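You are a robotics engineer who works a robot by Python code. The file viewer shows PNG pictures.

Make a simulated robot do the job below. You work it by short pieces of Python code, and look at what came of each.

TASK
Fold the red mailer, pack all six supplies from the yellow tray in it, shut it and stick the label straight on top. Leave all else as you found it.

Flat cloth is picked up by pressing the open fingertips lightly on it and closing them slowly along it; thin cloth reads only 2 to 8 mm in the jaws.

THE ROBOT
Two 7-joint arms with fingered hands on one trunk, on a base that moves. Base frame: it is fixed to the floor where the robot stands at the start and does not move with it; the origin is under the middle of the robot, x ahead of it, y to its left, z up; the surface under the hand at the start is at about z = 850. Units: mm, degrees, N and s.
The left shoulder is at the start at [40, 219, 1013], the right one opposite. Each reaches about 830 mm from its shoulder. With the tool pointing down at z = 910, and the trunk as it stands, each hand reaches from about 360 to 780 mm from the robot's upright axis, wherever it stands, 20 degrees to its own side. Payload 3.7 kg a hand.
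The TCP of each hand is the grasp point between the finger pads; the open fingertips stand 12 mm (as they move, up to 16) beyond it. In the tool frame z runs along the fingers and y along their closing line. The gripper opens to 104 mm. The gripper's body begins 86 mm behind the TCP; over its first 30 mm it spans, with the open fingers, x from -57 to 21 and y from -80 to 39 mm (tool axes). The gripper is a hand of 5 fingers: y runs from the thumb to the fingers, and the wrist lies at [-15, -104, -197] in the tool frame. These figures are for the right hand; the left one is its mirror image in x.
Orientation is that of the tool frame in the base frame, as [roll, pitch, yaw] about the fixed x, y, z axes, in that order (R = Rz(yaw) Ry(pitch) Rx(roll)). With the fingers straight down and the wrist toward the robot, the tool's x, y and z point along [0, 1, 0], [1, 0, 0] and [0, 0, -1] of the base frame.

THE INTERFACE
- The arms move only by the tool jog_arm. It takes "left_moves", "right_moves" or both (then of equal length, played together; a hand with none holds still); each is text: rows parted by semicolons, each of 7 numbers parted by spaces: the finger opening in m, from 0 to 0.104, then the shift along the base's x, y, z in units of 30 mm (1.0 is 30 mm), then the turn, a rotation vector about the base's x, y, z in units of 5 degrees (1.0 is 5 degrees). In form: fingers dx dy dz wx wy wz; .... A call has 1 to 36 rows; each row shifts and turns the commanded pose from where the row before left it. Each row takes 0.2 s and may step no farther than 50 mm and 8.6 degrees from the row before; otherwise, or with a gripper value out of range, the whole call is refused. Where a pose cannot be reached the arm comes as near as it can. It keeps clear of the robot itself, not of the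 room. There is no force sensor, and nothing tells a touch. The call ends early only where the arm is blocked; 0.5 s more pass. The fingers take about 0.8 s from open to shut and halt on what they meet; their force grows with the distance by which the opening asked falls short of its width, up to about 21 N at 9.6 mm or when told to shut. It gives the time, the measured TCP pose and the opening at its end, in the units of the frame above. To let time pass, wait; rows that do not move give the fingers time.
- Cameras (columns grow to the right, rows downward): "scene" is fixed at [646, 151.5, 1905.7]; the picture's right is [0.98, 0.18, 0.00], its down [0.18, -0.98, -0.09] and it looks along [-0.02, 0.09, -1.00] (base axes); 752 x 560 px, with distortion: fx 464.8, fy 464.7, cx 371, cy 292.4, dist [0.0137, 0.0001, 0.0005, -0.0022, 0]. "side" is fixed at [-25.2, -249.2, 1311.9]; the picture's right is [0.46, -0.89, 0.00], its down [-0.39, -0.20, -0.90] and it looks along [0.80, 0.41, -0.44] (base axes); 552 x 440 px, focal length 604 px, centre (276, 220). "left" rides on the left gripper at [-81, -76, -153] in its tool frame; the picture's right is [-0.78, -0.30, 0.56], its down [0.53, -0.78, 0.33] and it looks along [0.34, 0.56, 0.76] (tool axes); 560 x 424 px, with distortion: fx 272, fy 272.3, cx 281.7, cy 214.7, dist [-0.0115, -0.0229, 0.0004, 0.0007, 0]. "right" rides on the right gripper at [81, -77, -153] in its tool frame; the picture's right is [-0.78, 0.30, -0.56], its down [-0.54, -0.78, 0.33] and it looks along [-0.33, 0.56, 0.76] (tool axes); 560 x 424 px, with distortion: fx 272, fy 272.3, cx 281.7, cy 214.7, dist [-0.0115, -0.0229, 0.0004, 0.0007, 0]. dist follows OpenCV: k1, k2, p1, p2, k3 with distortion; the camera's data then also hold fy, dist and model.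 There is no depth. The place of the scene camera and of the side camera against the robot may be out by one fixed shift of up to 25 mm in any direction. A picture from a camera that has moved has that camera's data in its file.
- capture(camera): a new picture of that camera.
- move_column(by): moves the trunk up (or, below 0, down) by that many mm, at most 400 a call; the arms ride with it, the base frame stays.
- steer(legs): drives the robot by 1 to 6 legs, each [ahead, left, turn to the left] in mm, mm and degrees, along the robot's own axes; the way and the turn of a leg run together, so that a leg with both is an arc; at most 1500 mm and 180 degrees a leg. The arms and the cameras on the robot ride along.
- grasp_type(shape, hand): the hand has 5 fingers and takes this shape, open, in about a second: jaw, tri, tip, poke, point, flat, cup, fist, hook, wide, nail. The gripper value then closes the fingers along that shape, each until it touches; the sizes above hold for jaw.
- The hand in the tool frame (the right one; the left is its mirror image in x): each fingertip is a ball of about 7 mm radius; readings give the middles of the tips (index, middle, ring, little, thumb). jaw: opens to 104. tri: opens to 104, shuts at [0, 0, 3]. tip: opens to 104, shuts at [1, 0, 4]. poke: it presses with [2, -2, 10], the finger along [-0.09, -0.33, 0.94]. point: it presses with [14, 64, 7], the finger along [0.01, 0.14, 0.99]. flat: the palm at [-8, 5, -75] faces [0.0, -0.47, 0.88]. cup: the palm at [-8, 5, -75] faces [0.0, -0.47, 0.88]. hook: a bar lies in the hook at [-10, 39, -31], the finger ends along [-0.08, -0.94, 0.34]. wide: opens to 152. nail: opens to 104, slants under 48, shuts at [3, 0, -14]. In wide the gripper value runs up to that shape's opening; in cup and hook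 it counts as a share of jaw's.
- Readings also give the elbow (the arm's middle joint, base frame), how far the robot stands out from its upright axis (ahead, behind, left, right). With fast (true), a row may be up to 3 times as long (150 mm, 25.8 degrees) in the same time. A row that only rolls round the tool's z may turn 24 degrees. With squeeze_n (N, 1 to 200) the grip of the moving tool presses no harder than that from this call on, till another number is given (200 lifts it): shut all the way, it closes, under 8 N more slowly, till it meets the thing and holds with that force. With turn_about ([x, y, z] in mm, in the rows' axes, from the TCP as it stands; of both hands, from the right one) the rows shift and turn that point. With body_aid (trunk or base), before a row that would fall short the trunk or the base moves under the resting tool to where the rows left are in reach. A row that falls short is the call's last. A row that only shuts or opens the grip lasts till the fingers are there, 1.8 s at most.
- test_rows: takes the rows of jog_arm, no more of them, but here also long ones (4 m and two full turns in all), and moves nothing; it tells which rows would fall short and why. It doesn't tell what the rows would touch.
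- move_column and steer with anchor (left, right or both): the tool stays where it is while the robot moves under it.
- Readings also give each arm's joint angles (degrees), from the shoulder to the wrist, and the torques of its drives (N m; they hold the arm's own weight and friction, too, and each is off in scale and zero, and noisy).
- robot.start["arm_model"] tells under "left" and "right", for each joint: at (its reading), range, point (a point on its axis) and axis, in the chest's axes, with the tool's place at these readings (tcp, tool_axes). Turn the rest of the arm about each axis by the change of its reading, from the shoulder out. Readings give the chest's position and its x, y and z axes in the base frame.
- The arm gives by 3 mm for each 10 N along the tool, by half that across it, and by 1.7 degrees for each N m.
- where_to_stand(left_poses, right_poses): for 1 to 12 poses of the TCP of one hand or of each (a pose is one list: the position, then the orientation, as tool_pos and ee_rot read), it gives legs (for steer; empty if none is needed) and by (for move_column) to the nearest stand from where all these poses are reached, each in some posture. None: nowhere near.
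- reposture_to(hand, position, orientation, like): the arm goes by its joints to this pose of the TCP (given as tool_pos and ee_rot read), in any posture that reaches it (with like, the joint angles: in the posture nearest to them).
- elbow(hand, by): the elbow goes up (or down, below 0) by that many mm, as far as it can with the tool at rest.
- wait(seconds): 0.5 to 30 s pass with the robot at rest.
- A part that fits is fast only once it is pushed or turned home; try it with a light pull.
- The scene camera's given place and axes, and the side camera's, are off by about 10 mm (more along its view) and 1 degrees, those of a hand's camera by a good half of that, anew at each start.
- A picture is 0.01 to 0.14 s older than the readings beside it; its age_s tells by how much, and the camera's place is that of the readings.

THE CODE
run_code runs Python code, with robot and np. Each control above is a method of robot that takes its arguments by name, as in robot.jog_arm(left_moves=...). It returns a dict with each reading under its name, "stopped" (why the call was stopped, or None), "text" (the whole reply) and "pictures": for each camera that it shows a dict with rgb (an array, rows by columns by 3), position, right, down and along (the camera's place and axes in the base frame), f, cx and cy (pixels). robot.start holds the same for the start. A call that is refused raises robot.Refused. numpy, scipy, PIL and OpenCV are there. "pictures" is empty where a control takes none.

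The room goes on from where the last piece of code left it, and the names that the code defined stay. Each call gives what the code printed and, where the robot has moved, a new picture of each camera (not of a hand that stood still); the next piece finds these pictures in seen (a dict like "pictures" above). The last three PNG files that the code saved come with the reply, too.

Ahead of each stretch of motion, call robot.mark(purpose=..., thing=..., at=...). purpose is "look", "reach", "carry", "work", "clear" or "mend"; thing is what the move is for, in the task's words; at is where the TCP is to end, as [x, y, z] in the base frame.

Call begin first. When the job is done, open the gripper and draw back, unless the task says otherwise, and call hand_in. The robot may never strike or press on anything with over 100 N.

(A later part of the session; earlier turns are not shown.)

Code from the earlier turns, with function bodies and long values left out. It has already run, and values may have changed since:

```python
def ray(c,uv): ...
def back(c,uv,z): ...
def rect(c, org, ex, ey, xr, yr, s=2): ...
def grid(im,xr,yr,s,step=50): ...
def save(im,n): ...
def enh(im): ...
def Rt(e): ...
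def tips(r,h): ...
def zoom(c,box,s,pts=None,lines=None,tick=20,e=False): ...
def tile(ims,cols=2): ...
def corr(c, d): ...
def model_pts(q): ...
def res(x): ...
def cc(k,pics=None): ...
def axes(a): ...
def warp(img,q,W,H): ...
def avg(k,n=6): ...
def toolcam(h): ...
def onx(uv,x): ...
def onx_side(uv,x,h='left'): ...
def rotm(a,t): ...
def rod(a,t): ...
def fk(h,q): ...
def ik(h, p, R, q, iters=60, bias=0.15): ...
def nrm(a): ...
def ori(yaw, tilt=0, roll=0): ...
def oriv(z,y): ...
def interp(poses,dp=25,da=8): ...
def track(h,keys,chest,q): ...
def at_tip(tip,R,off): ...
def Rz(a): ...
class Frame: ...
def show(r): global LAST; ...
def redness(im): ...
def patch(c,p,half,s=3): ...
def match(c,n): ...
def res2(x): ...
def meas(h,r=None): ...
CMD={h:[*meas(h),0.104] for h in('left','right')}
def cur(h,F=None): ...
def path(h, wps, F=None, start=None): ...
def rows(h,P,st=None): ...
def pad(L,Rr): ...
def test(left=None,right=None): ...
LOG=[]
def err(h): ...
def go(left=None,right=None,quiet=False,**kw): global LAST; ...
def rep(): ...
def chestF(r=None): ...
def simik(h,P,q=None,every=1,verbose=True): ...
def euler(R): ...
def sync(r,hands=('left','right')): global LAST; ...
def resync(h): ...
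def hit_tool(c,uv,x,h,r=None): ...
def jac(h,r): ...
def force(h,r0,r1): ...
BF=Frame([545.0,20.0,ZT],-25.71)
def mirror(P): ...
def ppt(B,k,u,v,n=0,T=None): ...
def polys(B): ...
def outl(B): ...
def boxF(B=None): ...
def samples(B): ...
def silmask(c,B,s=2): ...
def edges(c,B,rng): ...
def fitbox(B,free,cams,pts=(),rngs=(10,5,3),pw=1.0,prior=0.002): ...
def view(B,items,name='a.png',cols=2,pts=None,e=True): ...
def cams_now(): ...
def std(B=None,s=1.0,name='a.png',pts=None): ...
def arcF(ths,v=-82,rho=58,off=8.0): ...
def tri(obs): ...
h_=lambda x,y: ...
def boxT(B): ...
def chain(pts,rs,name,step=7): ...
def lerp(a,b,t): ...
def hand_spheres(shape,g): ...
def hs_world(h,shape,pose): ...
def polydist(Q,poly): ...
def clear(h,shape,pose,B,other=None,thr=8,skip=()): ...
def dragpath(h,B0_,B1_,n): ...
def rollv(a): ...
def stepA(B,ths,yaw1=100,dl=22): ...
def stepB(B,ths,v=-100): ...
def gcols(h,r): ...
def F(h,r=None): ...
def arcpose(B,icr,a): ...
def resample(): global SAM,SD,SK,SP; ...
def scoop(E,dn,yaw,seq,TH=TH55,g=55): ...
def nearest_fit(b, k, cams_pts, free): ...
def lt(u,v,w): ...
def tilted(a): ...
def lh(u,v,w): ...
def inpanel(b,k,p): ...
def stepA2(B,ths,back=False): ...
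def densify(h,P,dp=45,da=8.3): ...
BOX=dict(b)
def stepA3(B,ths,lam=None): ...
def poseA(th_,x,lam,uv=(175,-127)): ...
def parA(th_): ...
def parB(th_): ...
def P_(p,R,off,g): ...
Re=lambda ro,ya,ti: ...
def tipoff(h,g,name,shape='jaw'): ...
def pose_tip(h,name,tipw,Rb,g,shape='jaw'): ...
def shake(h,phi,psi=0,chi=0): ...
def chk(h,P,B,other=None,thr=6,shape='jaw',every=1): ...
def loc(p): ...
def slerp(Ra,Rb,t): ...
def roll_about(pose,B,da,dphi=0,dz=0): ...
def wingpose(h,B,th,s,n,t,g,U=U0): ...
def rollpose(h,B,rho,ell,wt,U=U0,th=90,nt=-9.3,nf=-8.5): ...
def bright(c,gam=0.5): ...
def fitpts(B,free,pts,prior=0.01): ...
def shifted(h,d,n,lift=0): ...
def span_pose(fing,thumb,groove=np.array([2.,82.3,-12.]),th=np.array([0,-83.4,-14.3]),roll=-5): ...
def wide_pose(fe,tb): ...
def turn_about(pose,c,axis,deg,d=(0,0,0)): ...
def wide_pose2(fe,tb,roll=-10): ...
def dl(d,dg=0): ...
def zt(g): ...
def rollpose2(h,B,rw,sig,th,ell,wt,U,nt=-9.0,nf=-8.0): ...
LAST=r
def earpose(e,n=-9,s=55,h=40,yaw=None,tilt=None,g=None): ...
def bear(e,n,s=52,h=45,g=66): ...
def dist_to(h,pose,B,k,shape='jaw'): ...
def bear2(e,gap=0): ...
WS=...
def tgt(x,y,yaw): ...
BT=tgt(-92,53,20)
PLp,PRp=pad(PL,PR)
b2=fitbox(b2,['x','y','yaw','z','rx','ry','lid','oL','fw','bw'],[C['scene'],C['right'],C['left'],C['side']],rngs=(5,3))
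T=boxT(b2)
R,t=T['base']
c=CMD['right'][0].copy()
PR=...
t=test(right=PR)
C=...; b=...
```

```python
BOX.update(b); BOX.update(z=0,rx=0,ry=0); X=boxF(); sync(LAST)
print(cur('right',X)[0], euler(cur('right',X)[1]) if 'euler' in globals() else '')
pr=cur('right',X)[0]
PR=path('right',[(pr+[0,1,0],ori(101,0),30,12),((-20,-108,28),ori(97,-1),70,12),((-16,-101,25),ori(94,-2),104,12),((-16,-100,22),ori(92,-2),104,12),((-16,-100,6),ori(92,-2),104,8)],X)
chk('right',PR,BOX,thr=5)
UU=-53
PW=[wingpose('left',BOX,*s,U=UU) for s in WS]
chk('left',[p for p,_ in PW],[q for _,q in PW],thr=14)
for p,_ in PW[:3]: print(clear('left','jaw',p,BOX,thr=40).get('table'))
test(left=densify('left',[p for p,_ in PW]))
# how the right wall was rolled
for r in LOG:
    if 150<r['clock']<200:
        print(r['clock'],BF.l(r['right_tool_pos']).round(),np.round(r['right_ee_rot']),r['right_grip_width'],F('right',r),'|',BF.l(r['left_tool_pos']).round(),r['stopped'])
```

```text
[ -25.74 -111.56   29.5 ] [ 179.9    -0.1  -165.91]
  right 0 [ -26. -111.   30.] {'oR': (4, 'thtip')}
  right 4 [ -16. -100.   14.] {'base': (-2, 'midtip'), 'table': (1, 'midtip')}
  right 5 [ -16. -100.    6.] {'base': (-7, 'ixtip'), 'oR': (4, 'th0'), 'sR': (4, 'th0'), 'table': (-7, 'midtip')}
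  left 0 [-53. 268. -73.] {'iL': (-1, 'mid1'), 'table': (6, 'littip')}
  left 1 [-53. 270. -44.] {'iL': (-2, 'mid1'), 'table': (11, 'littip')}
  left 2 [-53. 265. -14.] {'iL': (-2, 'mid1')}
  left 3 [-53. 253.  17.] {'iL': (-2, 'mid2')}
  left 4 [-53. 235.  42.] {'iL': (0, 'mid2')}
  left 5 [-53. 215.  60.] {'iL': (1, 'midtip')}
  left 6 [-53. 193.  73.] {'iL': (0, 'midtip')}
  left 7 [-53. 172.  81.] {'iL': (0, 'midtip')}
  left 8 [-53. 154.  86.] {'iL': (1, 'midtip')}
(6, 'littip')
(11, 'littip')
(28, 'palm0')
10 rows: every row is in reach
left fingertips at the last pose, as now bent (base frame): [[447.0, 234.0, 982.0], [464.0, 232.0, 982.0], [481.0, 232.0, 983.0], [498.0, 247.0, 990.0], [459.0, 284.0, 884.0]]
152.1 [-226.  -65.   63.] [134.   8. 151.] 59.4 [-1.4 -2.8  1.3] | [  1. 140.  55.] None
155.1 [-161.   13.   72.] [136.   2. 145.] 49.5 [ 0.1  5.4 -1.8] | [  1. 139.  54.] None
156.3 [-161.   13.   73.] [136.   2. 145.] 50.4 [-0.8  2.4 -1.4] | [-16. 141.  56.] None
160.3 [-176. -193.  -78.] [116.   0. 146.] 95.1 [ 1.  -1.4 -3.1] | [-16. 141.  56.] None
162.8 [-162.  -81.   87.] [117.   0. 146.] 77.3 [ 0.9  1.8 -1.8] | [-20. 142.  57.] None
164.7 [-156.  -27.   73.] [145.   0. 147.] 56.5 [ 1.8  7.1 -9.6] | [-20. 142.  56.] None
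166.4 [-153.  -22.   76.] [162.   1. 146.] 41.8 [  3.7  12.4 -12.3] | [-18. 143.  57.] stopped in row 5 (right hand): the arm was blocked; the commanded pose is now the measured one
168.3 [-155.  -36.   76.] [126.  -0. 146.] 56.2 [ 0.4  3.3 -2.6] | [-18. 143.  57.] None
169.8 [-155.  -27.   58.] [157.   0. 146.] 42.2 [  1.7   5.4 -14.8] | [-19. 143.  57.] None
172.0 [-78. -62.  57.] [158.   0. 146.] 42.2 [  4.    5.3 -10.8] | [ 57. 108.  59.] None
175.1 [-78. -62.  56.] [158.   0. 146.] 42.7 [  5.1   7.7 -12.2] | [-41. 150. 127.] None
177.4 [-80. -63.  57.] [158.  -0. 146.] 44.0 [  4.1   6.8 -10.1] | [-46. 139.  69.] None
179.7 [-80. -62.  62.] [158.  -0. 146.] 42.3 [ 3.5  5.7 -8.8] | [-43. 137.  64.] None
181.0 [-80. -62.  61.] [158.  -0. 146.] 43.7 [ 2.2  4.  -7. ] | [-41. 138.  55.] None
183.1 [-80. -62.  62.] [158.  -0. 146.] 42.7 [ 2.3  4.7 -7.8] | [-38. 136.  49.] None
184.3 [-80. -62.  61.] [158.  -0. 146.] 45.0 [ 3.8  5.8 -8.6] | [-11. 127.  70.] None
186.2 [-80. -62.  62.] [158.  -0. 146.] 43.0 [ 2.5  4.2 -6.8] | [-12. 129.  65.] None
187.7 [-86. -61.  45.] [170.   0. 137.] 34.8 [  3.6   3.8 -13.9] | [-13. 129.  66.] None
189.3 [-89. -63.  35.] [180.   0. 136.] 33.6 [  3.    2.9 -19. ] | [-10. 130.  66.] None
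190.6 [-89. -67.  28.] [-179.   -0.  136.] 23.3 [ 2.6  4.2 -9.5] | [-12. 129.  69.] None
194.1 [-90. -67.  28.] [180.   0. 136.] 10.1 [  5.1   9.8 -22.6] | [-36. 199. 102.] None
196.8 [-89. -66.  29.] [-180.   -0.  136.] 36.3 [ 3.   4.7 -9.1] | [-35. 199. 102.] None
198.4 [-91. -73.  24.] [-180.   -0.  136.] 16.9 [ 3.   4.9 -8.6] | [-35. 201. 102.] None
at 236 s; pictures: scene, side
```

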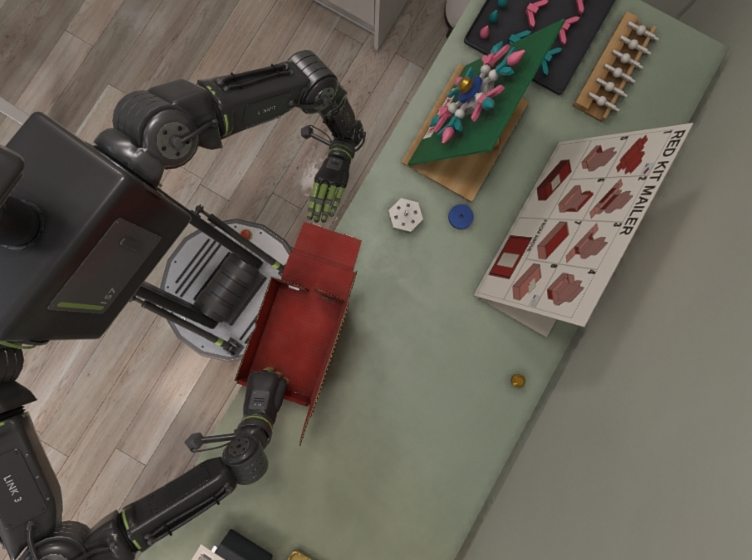

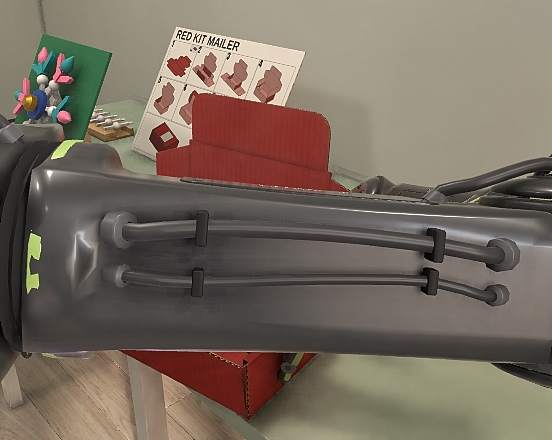

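```python
W0=wingpose('left',BOX,0,123,-29,64,96,U=-55)[0]
l=loc(W0)
PL=[CMD['left']]*2+path('left',[(l[0]+[0,22,-2],l[1],96,14),(l[0]+[0,4,-1],l[1],96,10)],X)
chk('left',PL,BOX,thr=10)
robot.mark(purpose='reach',thing='left wing of the red mailer',at=[float(v) for v in PL[-1][0]])
r=go(left=PL,right=PR)
print(F('right'),F('left'))
C=cams_now()
b=fitbox(BOX,['x','y','yaw','oL','fw','bw'],[C['scene'],C['right'],C['left'],C['side']],rngs=(8,4,3))
print([inpanel(b,'iL',q).round(1) for q in tips(LAST,'left')])
std(b,1.0,'c67.png')
```

```text
left 4 [-55. 282. -77.] {'iL': (9, 'mid1')}
  left 5 [-55. 273. -76.] {'iL': (4, 'mid1'), 'table': (9, 'littip')}
t 238.1
left tcp [-223.6  292.7  -77.5] err [ 0.7  0.4 -1.3] [-0.1  0.2  0.4] g 95.3 q [  30.   58. -115.   58.   32.  100.   10.]
right tcp [-71.8 -49.2  13.1] err [0.  1.6 7.1] [ 1.5  0.1 -0.2] g 97.9 q [  84.   35. -111.  100.  114.  -43.  -62.]
[  3.3   6.8 -19.7] [-0.   0.8 -0.6]
{'x': (-87.1, 0.3), 'y': (67.1, 0.4), 'yaw': (17.4, 0.1), 'oL': (2.3, 0.3), 'fw': (86.1, 0.3), 'bw': (85.2, 0.1)} n [82, 65, 112, 88] med 0.77
[array([-68.4, 227.6, -34.8]), array([-51. , 227.9, -35.7]), array([-34.2, 231.3, -34.7]), array([-19.2, 247.9, -29.5]), array([ -62.9,  273.1, -136.6])]
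at 238 s; pictures: scene, right, left, side, c67.png
```

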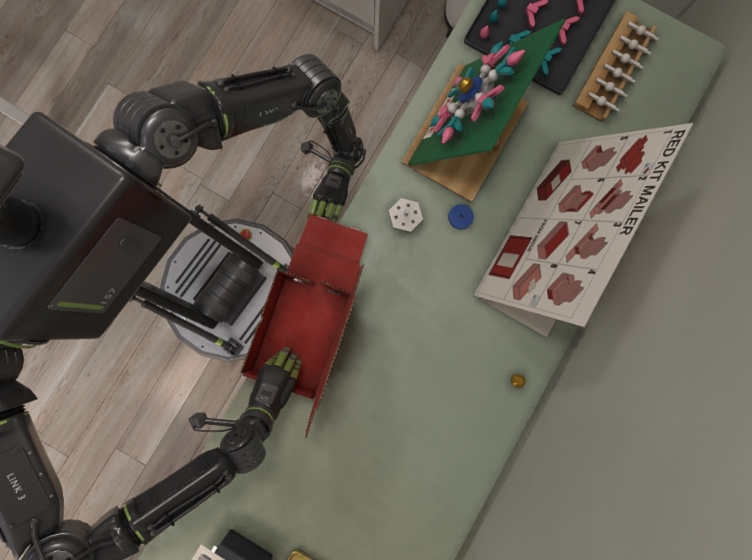

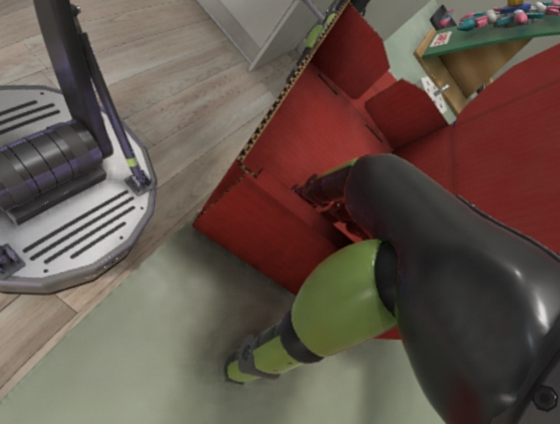

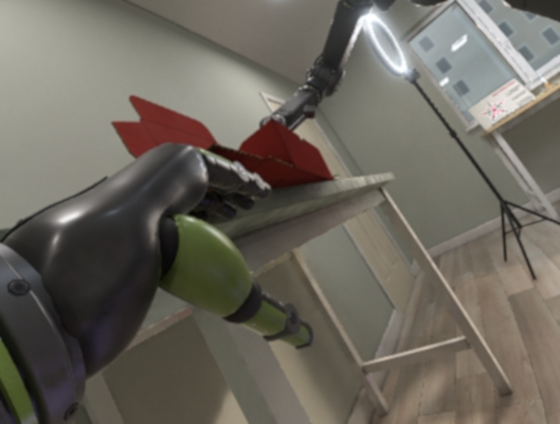

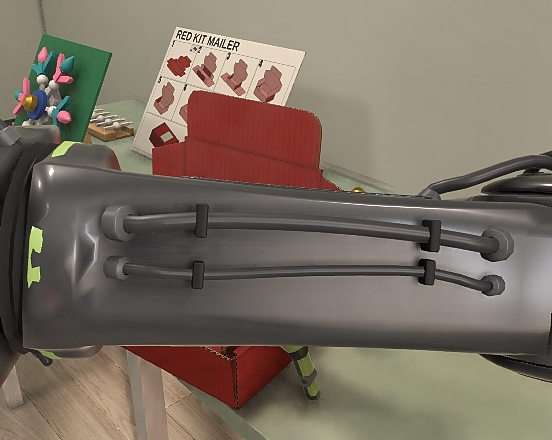

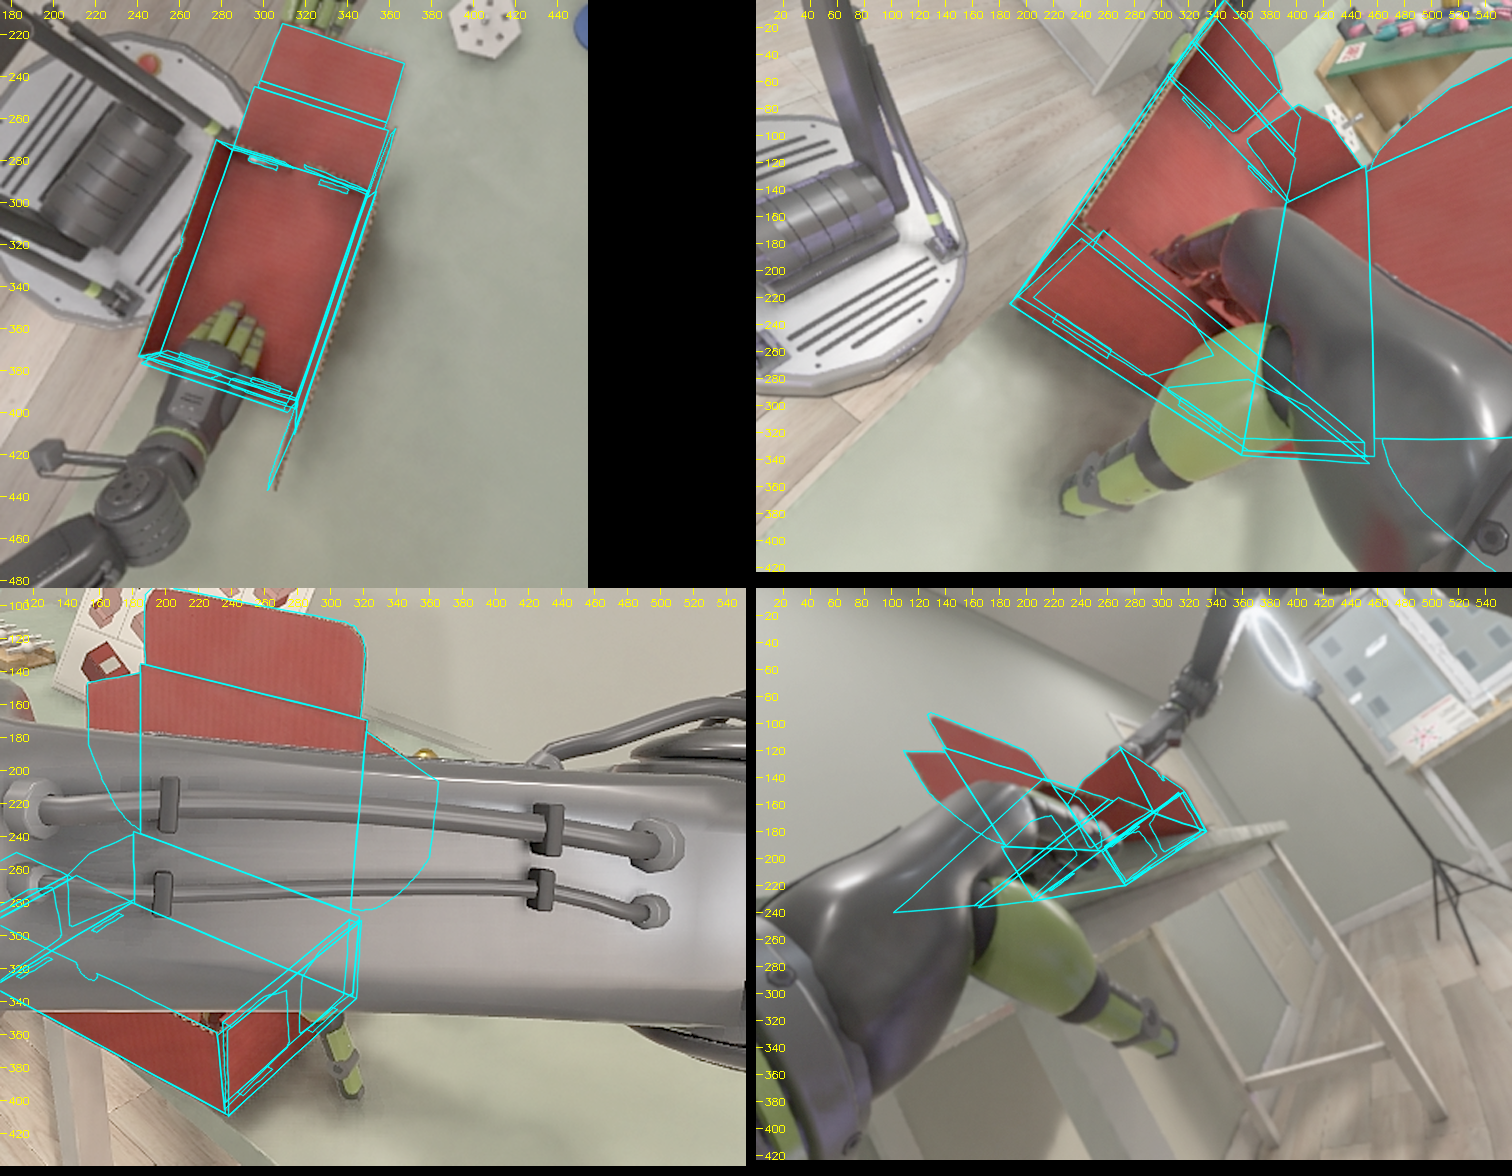

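```python
BOX.update(b); X=boxF(); sync(LAST,('left',))
print(X.l(tips(LAST,'right')).round(1))
WS2=[((10,116,-23,64,96),-59),((22,120,-15,64,96),-55),((35,122,-10,62,94),-50),((48,122,-9,62,90),-48),((60,122,-9,62,86),-48),((71,122,-9,62,82),-48),((80,123,-9,63,80),-48),((86,124,-9,63,78),-48)]
PW=[wingpose('left',BOX,*s,U=U) for s,U in WS2]
PL=[p for p,_ in PW]
chk('left',PL,[q for _,q in PW],other=('right','jaw',(*meas('right'),0.1)),thr=12)
PL=densify('left',PL,dp=30); t=test(left=PL)
if 'every row' in t:
    robot.mark(purpose='work',thing='left side wall of the red mailer (fold up)',at=[float(v) for v in PL[-1][0]])
    r=go(left=PL)
    print(F('right'),F('left'))
    C=cams_now()
    b=dict(BOX); b['oL']=84
    b=fitbox(b,['x','y','yaw','oL','iL','fw','bw'],[C['scene'],C['right'],C['left'],C['side']],rngs=(8,4,3))
    print([inpanel(b,'iL',q).round(1) for q in tips(LAST,'left')])
    std(b,1.0,'c68.png')
```

```text
[[ -27.9  -58.6    8.9]
 [ -11.   -47.    10.7]
 [   5.1  -55.8   11.4]
 [  19.6  -60.3   29.5]
 [ -18.5 -175.4   11.3]]
  left 0 [-59. 265. -49.] {'iL': (0, 'mid1'), 'table': (8, 'littip')}
  left 1 [-55. 263. -15.] {'iL': (-1, 'mid1')}
  left 2 [-50. 253.  17.] {'iL': (-2, 'mid2')}
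  left 3 [-48. 235.  42.] {'iL': (0, 'mid2')}
  left 4 [-48. 215.  60.] {'iL': (1, 'midtip')}
  left 5 [-48. 193.  73.] {'iL': (0, 'midtip')}
  left 6 [-48. 174.  81.] {'iL': (1, 'midtip')}
  left 7 [-48. 161.  85.] {'iL': (1, 'midtip')}
12 rows: every row is in reach
left fingertips at the last pose, as now bent (base frame): [[461.0, 256.0, 983.0], [477.0, 253.0, 983.0], [495.0, 253.0, 984.0], [512.0, 268.0, 991.0], [474.0, 306.0, 884.0]]
t 241.9
left tcp [-182.   207.5   86.1] err [-1.1  1.3  0.7] [-0.   0.1 -0.4] g 76.9 q [  50.   82. -109.  107.   24.   67.   20.]
right tcp [-71.8 -48.8  14.4] err [0.  2.1 8.4] [ 1.8  0.  -0.1] g 96.1 q [  84.   35. -111.  100.  115.  -43.  -62.]
[  2.9   5.4 -21.3] [ 1.  -1.7 -1.1]
{'x': (-85.0, 0.3), 'y': (61.7, 0.5), 'yaw': (17.3, 0.1), 'oL': (77.4, 0.7), 'iL': (15.7, 1.4), 'fw': (86.5, 0.4), 'bw': (85.7, 0.2)} n [68, 45, 126, 87] med 0.68
[array([-55.6, 245.8, -10.7]), array([-37.7, 243.9,  -9.9]), array([-21.5, 245.8, -12.9]), array([ -6. , 252.9, -25.5]), array([-49.4, 159.6, -49.1])]
at 242 s; pictures: scene, left, side, c68.png
```

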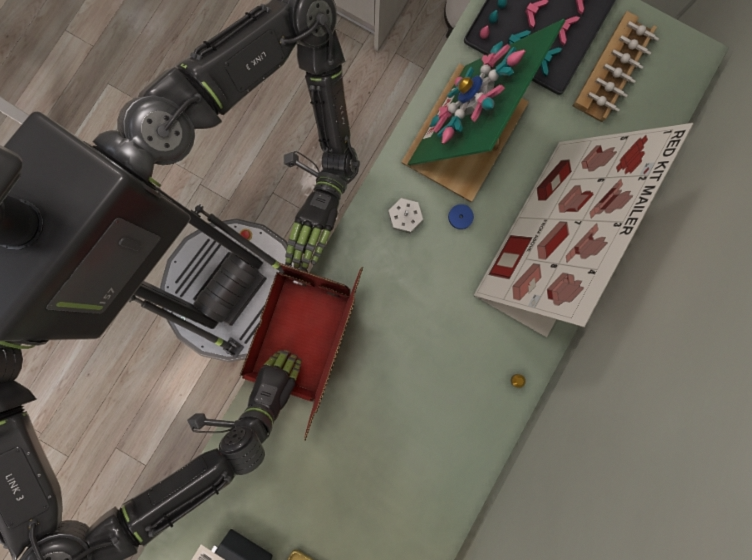

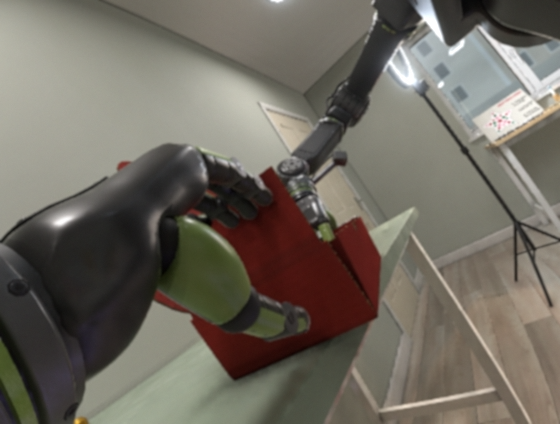

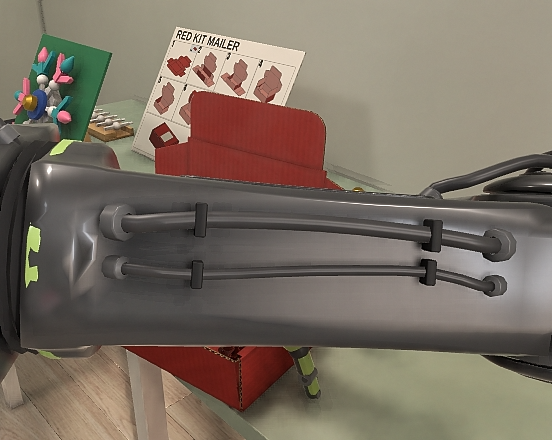

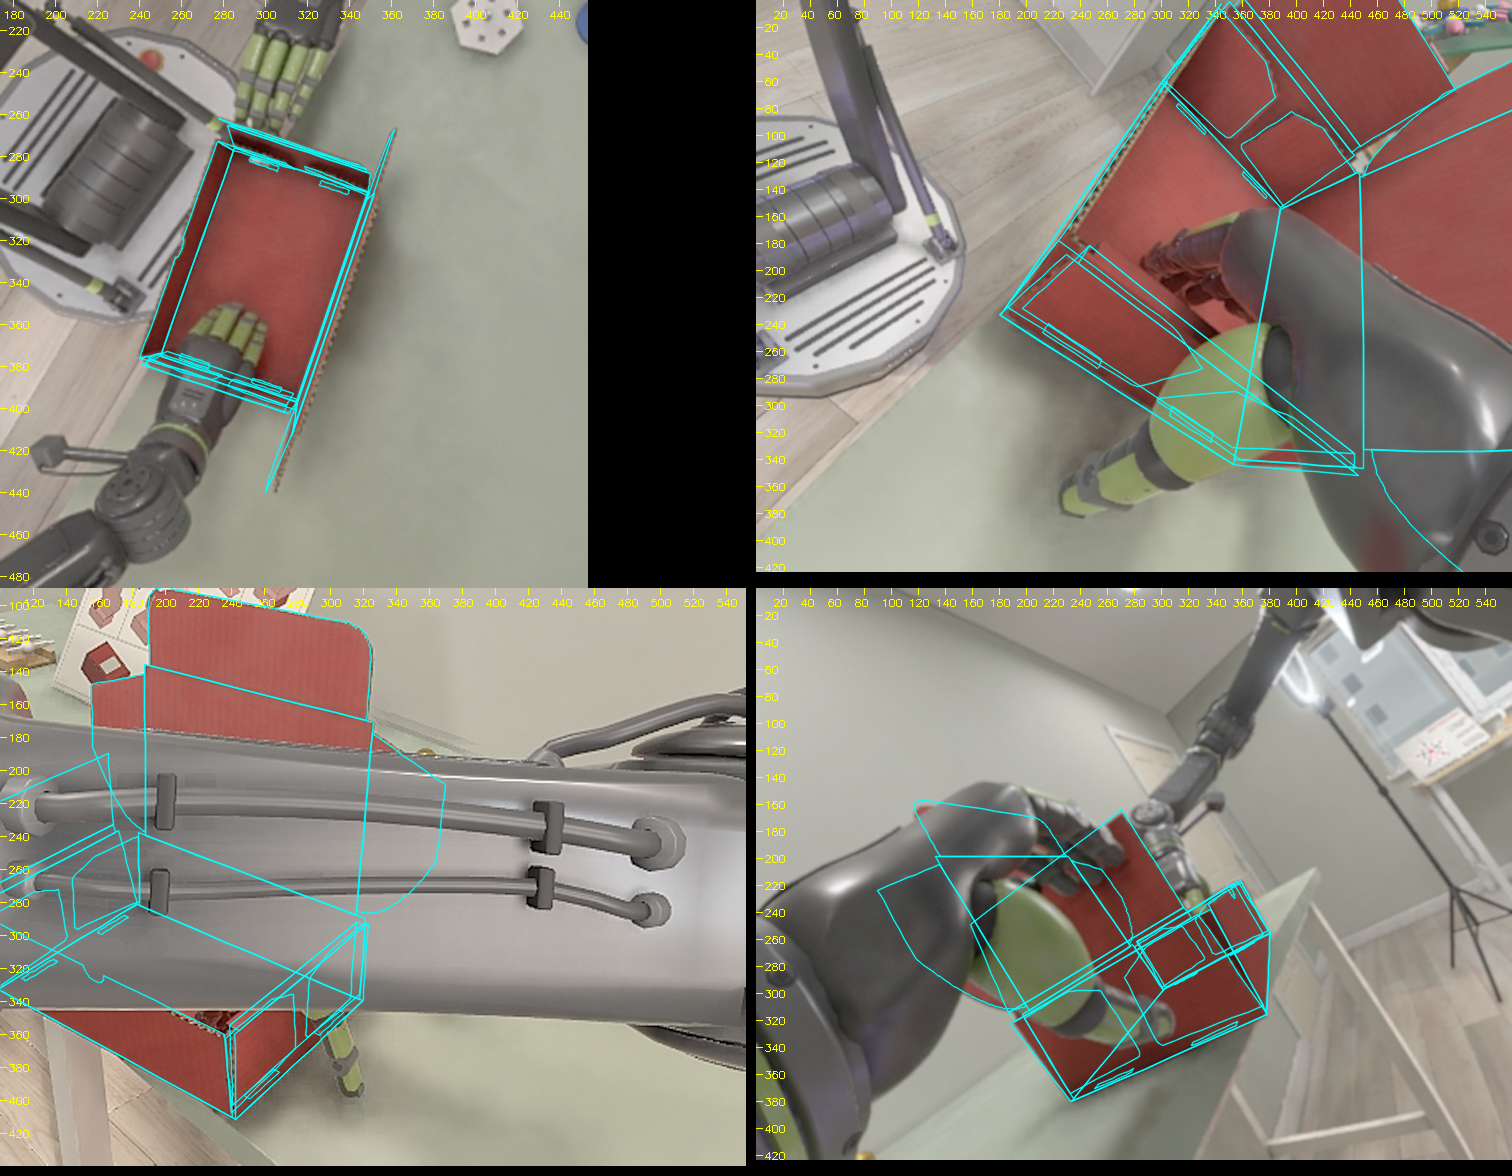

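```python
BOX.update(b); X=boxF(); sync(LAST,('left',))
print(X.l(tips(LAST,'left')).round(1))
RS=[(14,6,80,49,42),(32,14,82,48,40),(52,22,83,46,38),(72,31,84,45,36),(92,40,85,44,35),(110,49,86,44,35),(125,56,87,44,34),(138,62,88,44,33),(152,68,89,46,30),(166,72,90,49,27),(178,75,90,52,24)]
RP=[rollpose2('left',BOX,*s,U=-48) for s in RS]
for s,q in zip(RS,RP): print(s,'tilt',round(q[2]),'g',round(q[3]),'tip',q[4].round(),'thumb',q[5].round(),'tcp',X.l(q[0][0]).round())
chk('left',[q[0] for q in RP],[q[1] for q in RP],other=('right','jaw',(*meas('right'),0.1)),thr=5)
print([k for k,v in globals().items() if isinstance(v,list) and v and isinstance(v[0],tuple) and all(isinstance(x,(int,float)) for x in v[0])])
```

```text
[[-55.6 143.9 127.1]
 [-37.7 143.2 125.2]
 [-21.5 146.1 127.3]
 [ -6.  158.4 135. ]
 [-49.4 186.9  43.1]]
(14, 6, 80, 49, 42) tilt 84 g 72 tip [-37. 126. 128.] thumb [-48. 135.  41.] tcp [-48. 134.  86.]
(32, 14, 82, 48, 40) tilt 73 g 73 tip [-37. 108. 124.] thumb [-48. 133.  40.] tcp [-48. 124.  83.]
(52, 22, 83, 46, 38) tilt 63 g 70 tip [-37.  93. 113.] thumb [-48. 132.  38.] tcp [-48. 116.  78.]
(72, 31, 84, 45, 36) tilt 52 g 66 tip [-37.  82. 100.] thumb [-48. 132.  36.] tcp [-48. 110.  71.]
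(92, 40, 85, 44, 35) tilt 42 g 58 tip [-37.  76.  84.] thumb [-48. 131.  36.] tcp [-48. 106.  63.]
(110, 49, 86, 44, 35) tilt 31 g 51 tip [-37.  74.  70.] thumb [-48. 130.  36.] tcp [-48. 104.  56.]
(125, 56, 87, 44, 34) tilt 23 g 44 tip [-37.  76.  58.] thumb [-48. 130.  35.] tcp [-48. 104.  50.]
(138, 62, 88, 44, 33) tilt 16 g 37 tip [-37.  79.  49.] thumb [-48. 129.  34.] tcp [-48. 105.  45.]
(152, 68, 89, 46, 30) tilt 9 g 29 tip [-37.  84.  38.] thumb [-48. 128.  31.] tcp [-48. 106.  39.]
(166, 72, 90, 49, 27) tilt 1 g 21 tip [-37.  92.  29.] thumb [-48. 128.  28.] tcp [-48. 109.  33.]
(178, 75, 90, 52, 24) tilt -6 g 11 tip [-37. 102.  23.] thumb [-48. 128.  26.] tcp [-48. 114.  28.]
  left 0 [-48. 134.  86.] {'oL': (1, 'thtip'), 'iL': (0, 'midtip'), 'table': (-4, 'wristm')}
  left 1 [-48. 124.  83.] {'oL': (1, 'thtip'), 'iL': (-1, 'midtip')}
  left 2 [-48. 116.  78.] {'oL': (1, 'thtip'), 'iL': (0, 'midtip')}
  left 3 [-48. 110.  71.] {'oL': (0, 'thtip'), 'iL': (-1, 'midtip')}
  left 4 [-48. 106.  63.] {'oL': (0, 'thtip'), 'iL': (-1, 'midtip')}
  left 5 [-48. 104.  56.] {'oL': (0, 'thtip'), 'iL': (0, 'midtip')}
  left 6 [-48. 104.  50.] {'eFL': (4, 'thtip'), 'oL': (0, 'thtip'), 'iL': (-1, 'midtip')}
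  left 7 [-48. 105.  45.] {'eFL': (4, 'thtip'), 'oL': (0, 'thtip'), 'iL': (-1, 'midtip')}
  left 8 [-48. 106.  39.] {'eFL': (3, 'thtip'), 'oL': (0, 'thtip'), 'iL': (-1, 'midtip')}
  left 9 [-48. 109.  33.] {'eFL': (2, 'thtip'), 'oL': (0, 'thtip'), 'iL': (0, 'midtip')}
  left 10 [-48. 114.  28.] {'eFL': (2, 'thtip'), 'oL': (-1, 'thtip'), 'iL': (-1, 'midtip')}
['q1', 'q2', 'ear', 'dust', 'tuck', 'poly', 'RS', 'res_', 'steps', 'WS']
at 242 s; pictures: none, as the robot has not moved
```

```python
def rollL(s,tmax=None,g=None,U=-48):
    p,bb,t,g0,tip,tb=rollpose2('left',BOX,*s,U=U)
    if tmax is not None and t>tmax:
        p=pose_tip('left','midtip',X.w(tip),ori(-90,tmax),g0 if g is None else g)
    return p,bb
RP=[rollL(RS[0],63,76),rollL(RS[1],62,74),rollL(RS[2],58,71),rollL(RS[3],51),rollL(RS[4]),rollL(RS[5])]
PL=[p for p,_ in RP]
chk('left',PL,[q for _,q in RP],other=('right','jaw',(*meas('right'),0.1)),thr=8)
PL=densify('left',PL,dp=14,da=6.5); t=test(left=PL)
if 'every row' in t:
    robot.mark(purpose='work',thing='left inner wall of the red mailer (roll it over the ears)',at=[float(v) for v in PL[-1][0]])
    r=go(left=PL)
    print(F('right'),F('left'))
    C=cams_now()
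    b=dict(RP[-1][1])
    b=fitbox(b,['x','y','yaw','oL','iL','sL','fw','bw'],[C['scene'],C['right'],C['left'],C['side']],rngs=(8,4,3))
    print([inpanel(b,'iL',q).round(1) for q in tips(LAST,'left')])
    std(b,1.0,'c69.png')
```

```text
left 0 [-48. 150.  90.] {'iL': (0, 'midtip')}
  left 1 [-48. 132.  87.] {'iL': (-1, 'midtip')}
  left 2 [-48. 119.  79.] {'oL': (7, 'thtip'), 'iL': (0, 'midtip')}
  left 3 [-48. 110.  71.] {'oL': (2, 'thtip'), 'iL': (-1, 'midtip')}
  left 4 [-48. 106.  63.] {'eFL': (6, 'thtip'), 'oL': (0, 'thtip'), 'iL': (-1, 'midtip')}
  left 5 [-48. 104.  56.] {'eFL': (5, 'thtip'), 'oL': (0, 'thtip'), 'iL': (0, 'midtip')}
12 rows: every row is in reach
left fingertips at the last pose, as now bent (base frame): [[451.0, 179.0, 926.0], [468.0, 177.0, 927.0], [484.0, 176.0, 929.0], [500.0, 181.0, 942.0], [468.0, 258.0, 879.0]]
t 247.1
left tcp [-161.1  145.1   59.4] err [ 0.7 -1.3  3.1] [-0.1 -0.3  0.1] g 49.2 q [  71.   80. -116.  127.    0.   16.   49.]
right tcp [-71.5 -51.2  13.7] err [ 0.3 -0.4  7.7] [1.7 0.1 0. ] g 96.7 q [  83.   35. -111.  100.  114.  -43.  -63.]
[  1.8   9.3 -20.9] [ 2.9 -5.3 -9.2]
{'x': (-84.8, 0.2), 'y': (64.0, 0.2), 'yaw': (17.5, 0.1), 'oL': (91.6, 0.4), 'iL': (25.9, 19.1), 'sL': (72.3, 2.2), 'fw': (85.5, 0.4), 'bw': (85.3, 0.1)} n [78, 83, 86, 92] med 0.7
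[array([-54. , 234.5,  -3.7]), array([-37.2, 236.5,  -6.1]), array([-21.2, 231.7,  -5.5]), array([ -6.2, 223.7, -15.7]), array([-48.8, 187.6,  35.7])]
at 247 s; pictures: scene, left, side, c69.png
```

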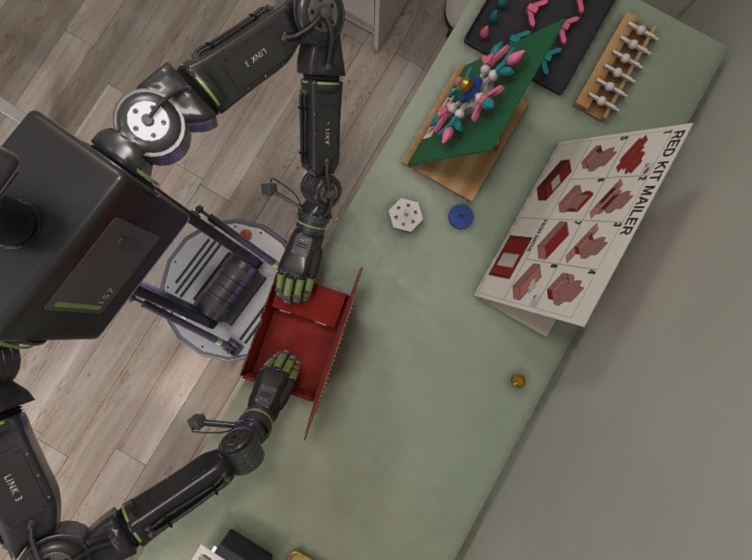

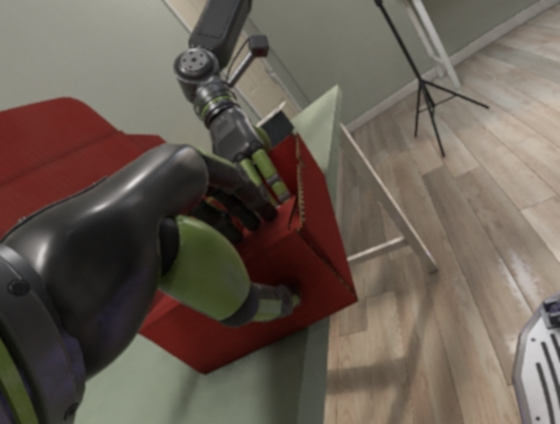

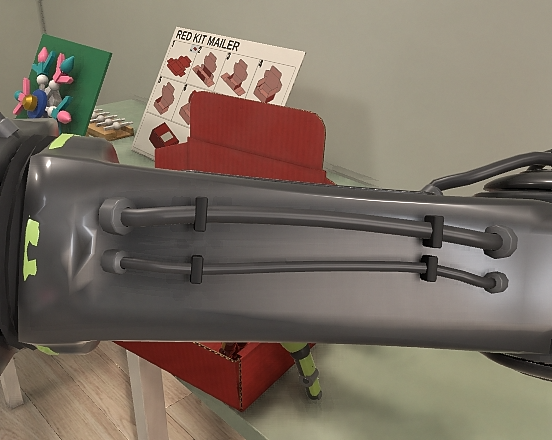

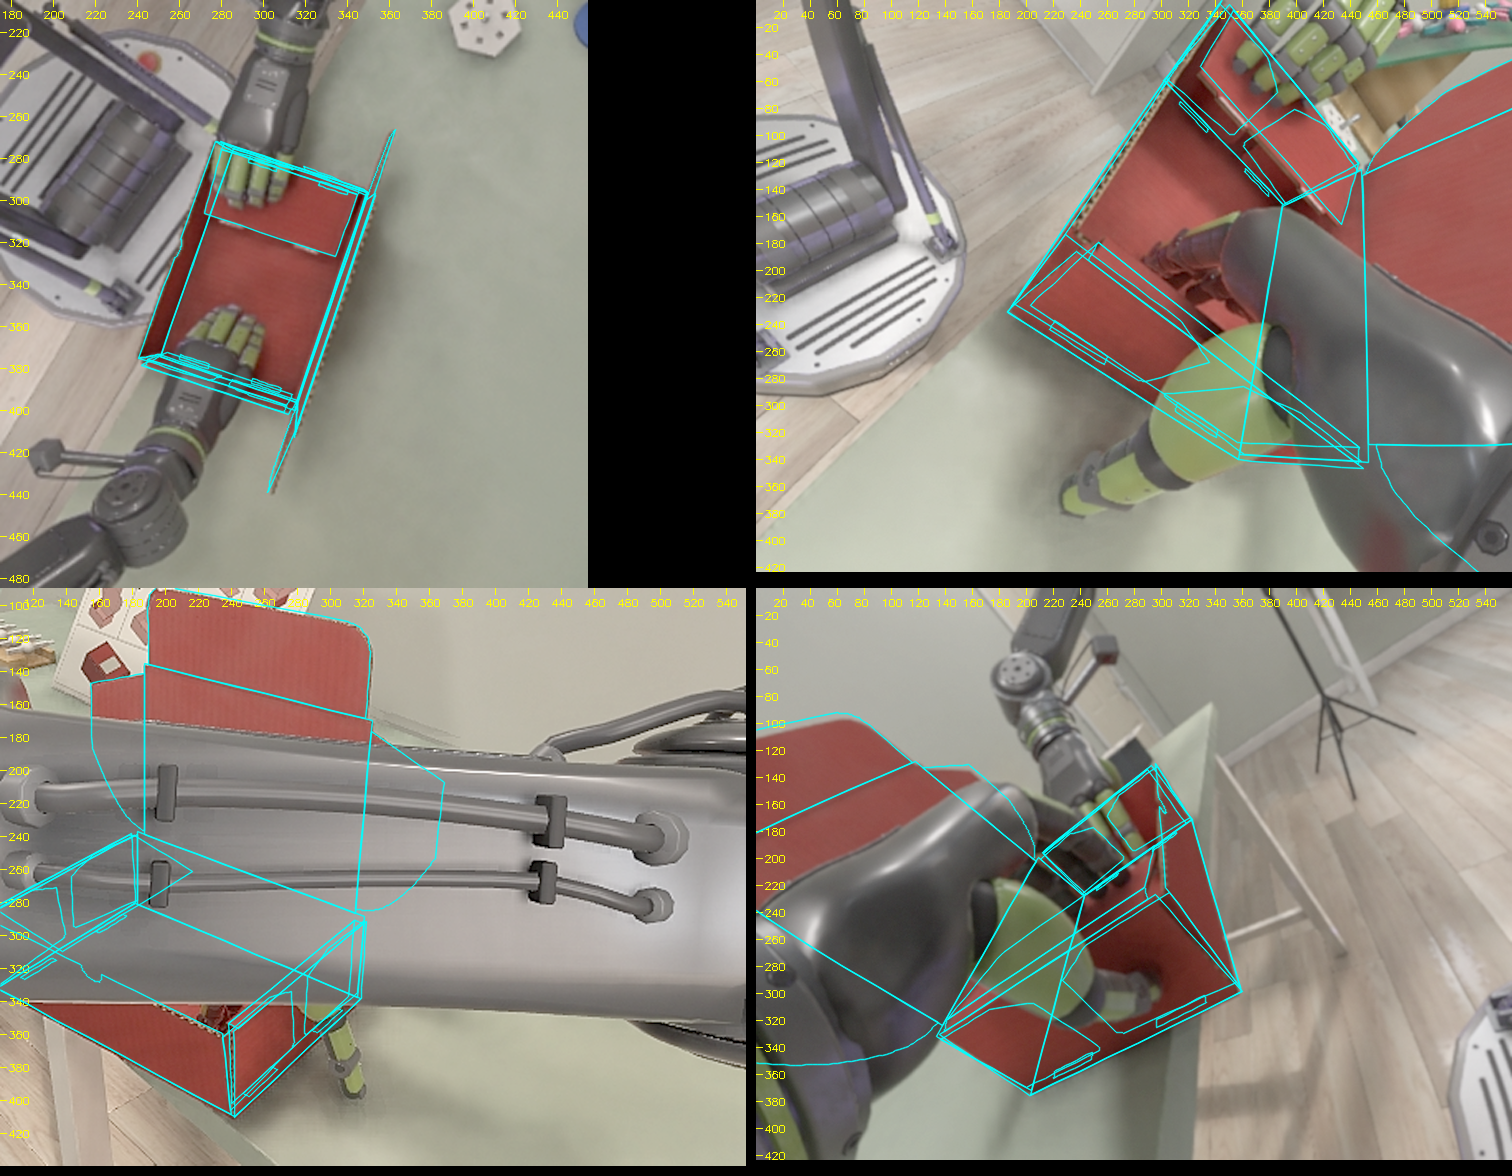

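```python
view(None,[(bright(C['right'],0.55),(290,0,470,180),5.4),(bright(C['left'],0.55),(200,150,380,330),5.4)],'c70.png',cols=2)
view(b,[(bright(C['right'],0.55),(290,0,470,180),5.4),(bright(C['left'],0.55),(200,150,380,330),5.4)],'c70b.png',cols=2)
print(X.l(tips(LAST,'left')).round(1), LAST['left_fingertips'])
```

```text
[[-53.4  74.2  71.7]
 [-36.5  71.9  73.8]
 [-20.6  76.8  74. ]
 [ -5.6  83.   85.4]
 [-48.3 127.2  40.9]] [[-5.6, 30.4, 4.0], [11.3, 33.4, 3.5], [27.2, 29.3, 0.9], [42.3, 29.9, -12.0], [-0.6, -30.9, 2.9]]
at 247 s; pictures: c70.png, c70b.png
```

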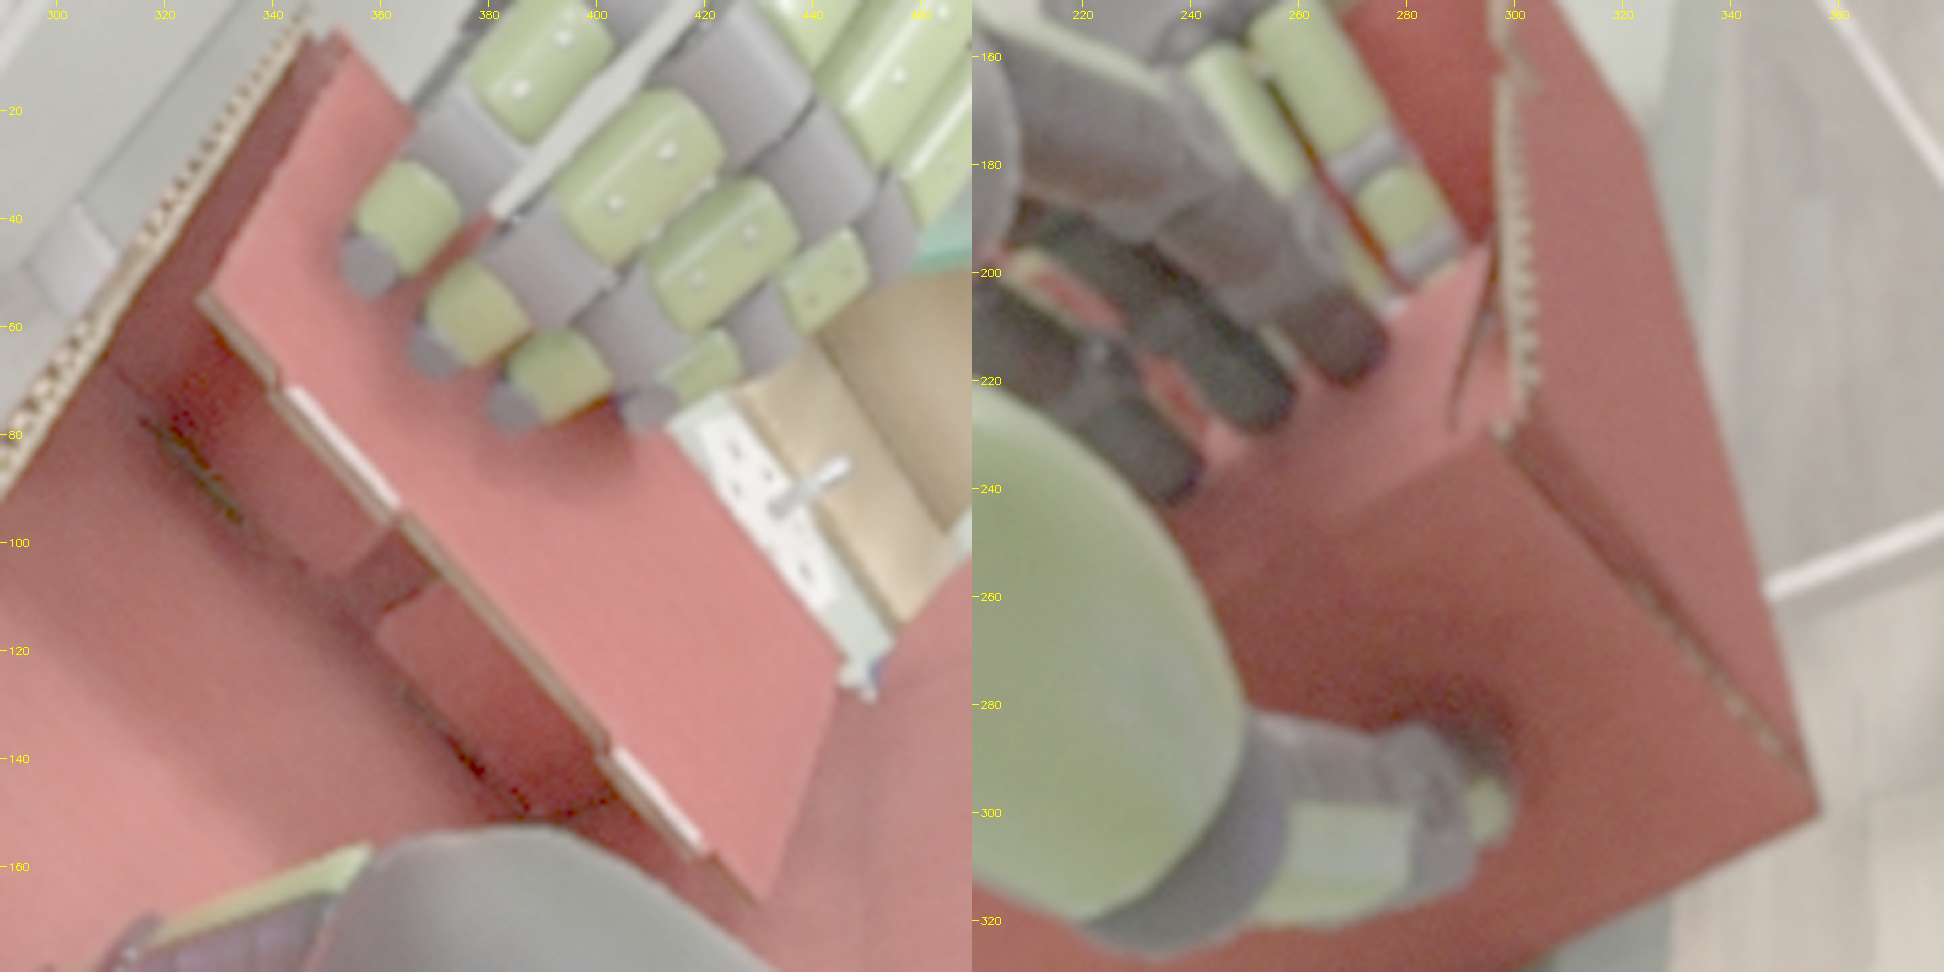

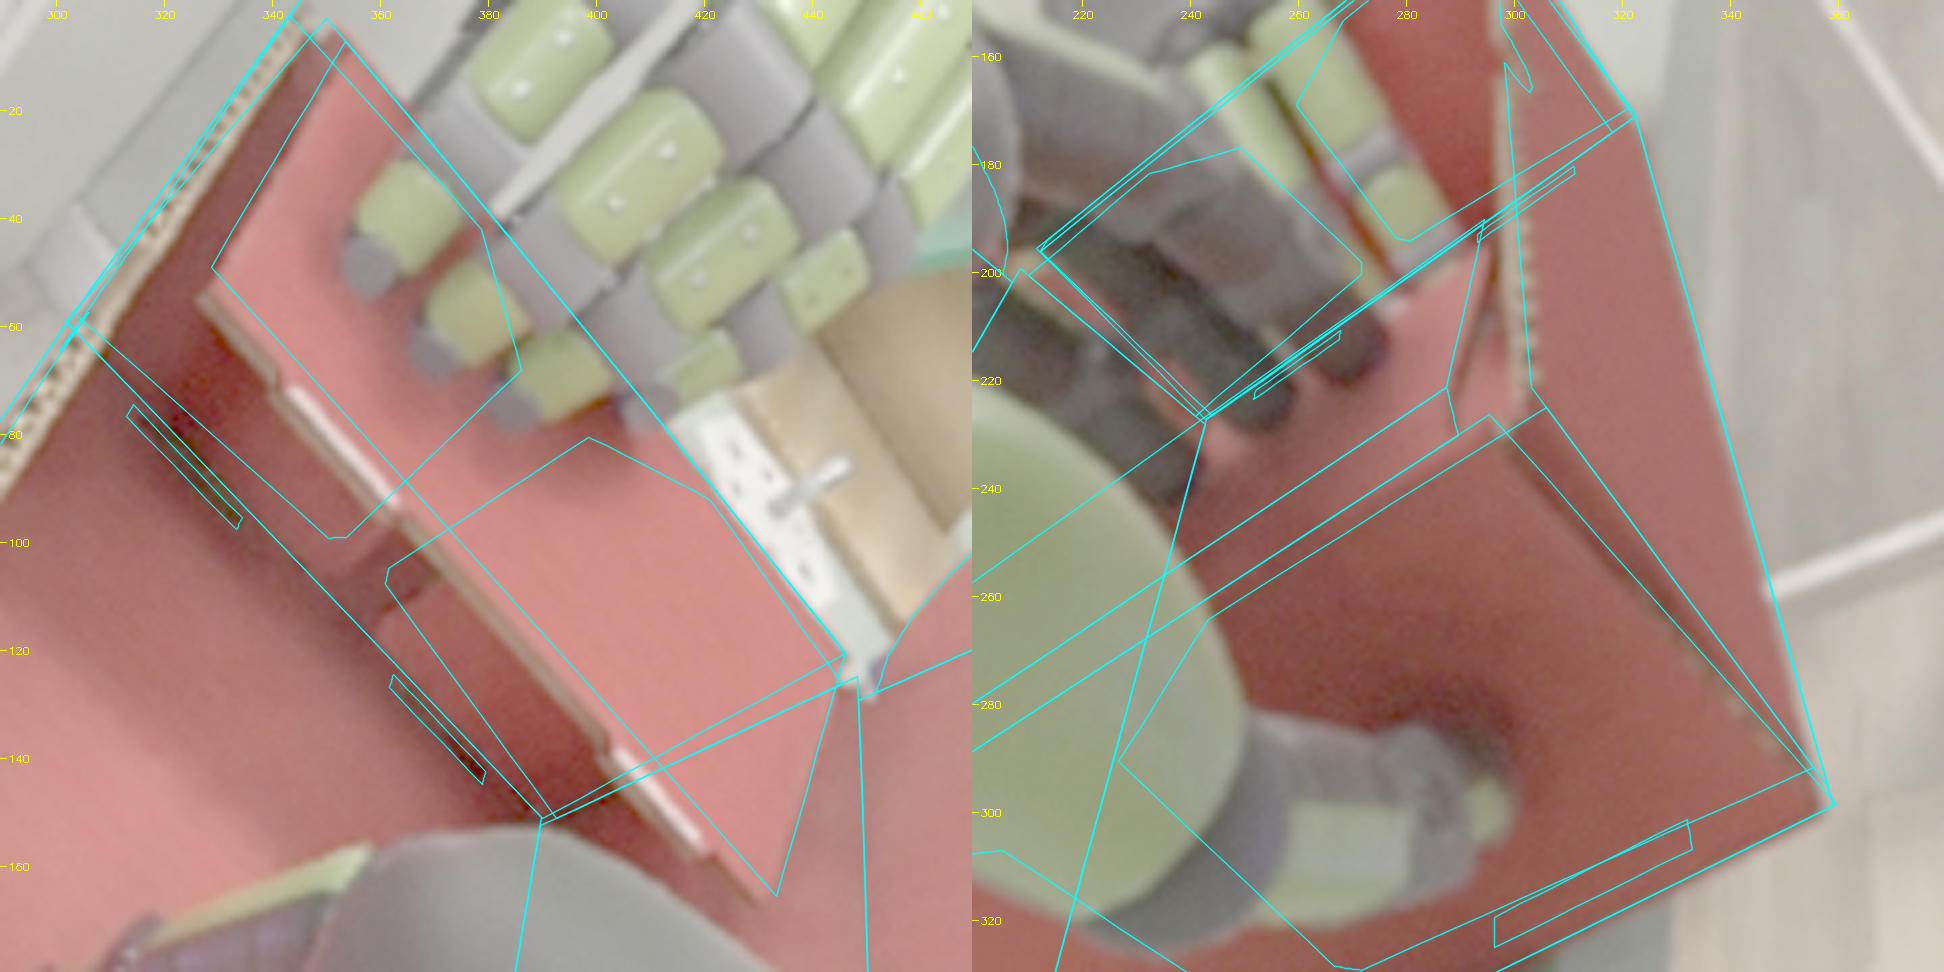

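```python
R_=C['right'];L_=C['left']
pts=[(R_,'iL',-71,265.6,0,(327,55)),(R_,'iL',71,265.6,0,(430,166)),(R_,'eFL',-82.5,186.8,1.5,(351,108)),(R_,'eBL',82.5,186.8,1.5,(360,115)),
     (L_,'oL',-77.6,189.7,0,(297.5,231)),(L_,'oL',-77.6,118.8,-1.5,(356,299)),(L_,'iL',-71,265.6,-1.5,(295,195)),(L_,'iL',-73.3,197.2,0,(288.5,229)),
     (R_,'base',-55,112.2,1.5,(317,78)),(R_,'base',-27,112.2,1.5,(334,96)),(R_,'base',55,112.2,1.5,(379,144))]
b3=dict(b); b3.update(sL=55,iL=50,oL=89)
b3=fitpts(b3,['x','y','oL','sL','iL','eFL','eBL'],pts)
print('rw',b3['oL']+b3['sL']+b3['iL']-90)
print([inpanel(b3,'iL',q).round(1) for q in tips(LAST,'left')[:4]], inpanel(b3,'oL',tips(LAST,'left')[4]).round(1))
```

```text
{'x': -82.6, 'y': 62.2, 'oL': 87.1, 'sL': 101.4, 'iL': 2.5, 'eFL': 98.6, 'eBL': 96.1} [-0.1 -1.6 -0.4  0.5 -1.1 -0.8 -0.5 -0.1 -4.2 -0.2  1.3 -0.5  0.3  0.5  0.1 -0.1 -0.8  0.  -0.3  0.2  0.7 -0.1]
rw 101.00522985381664
[array([-55.6, 236.8,  -8.2]), array([-38.7, 238.7, -10.7]), array([-22.8, 233.9,  -9.9]), array([ -7.8, 225.7, -20. ])] [-50.4 158.6  -6.8]
at 247 s; pictures: none, as the robot has not moved
```

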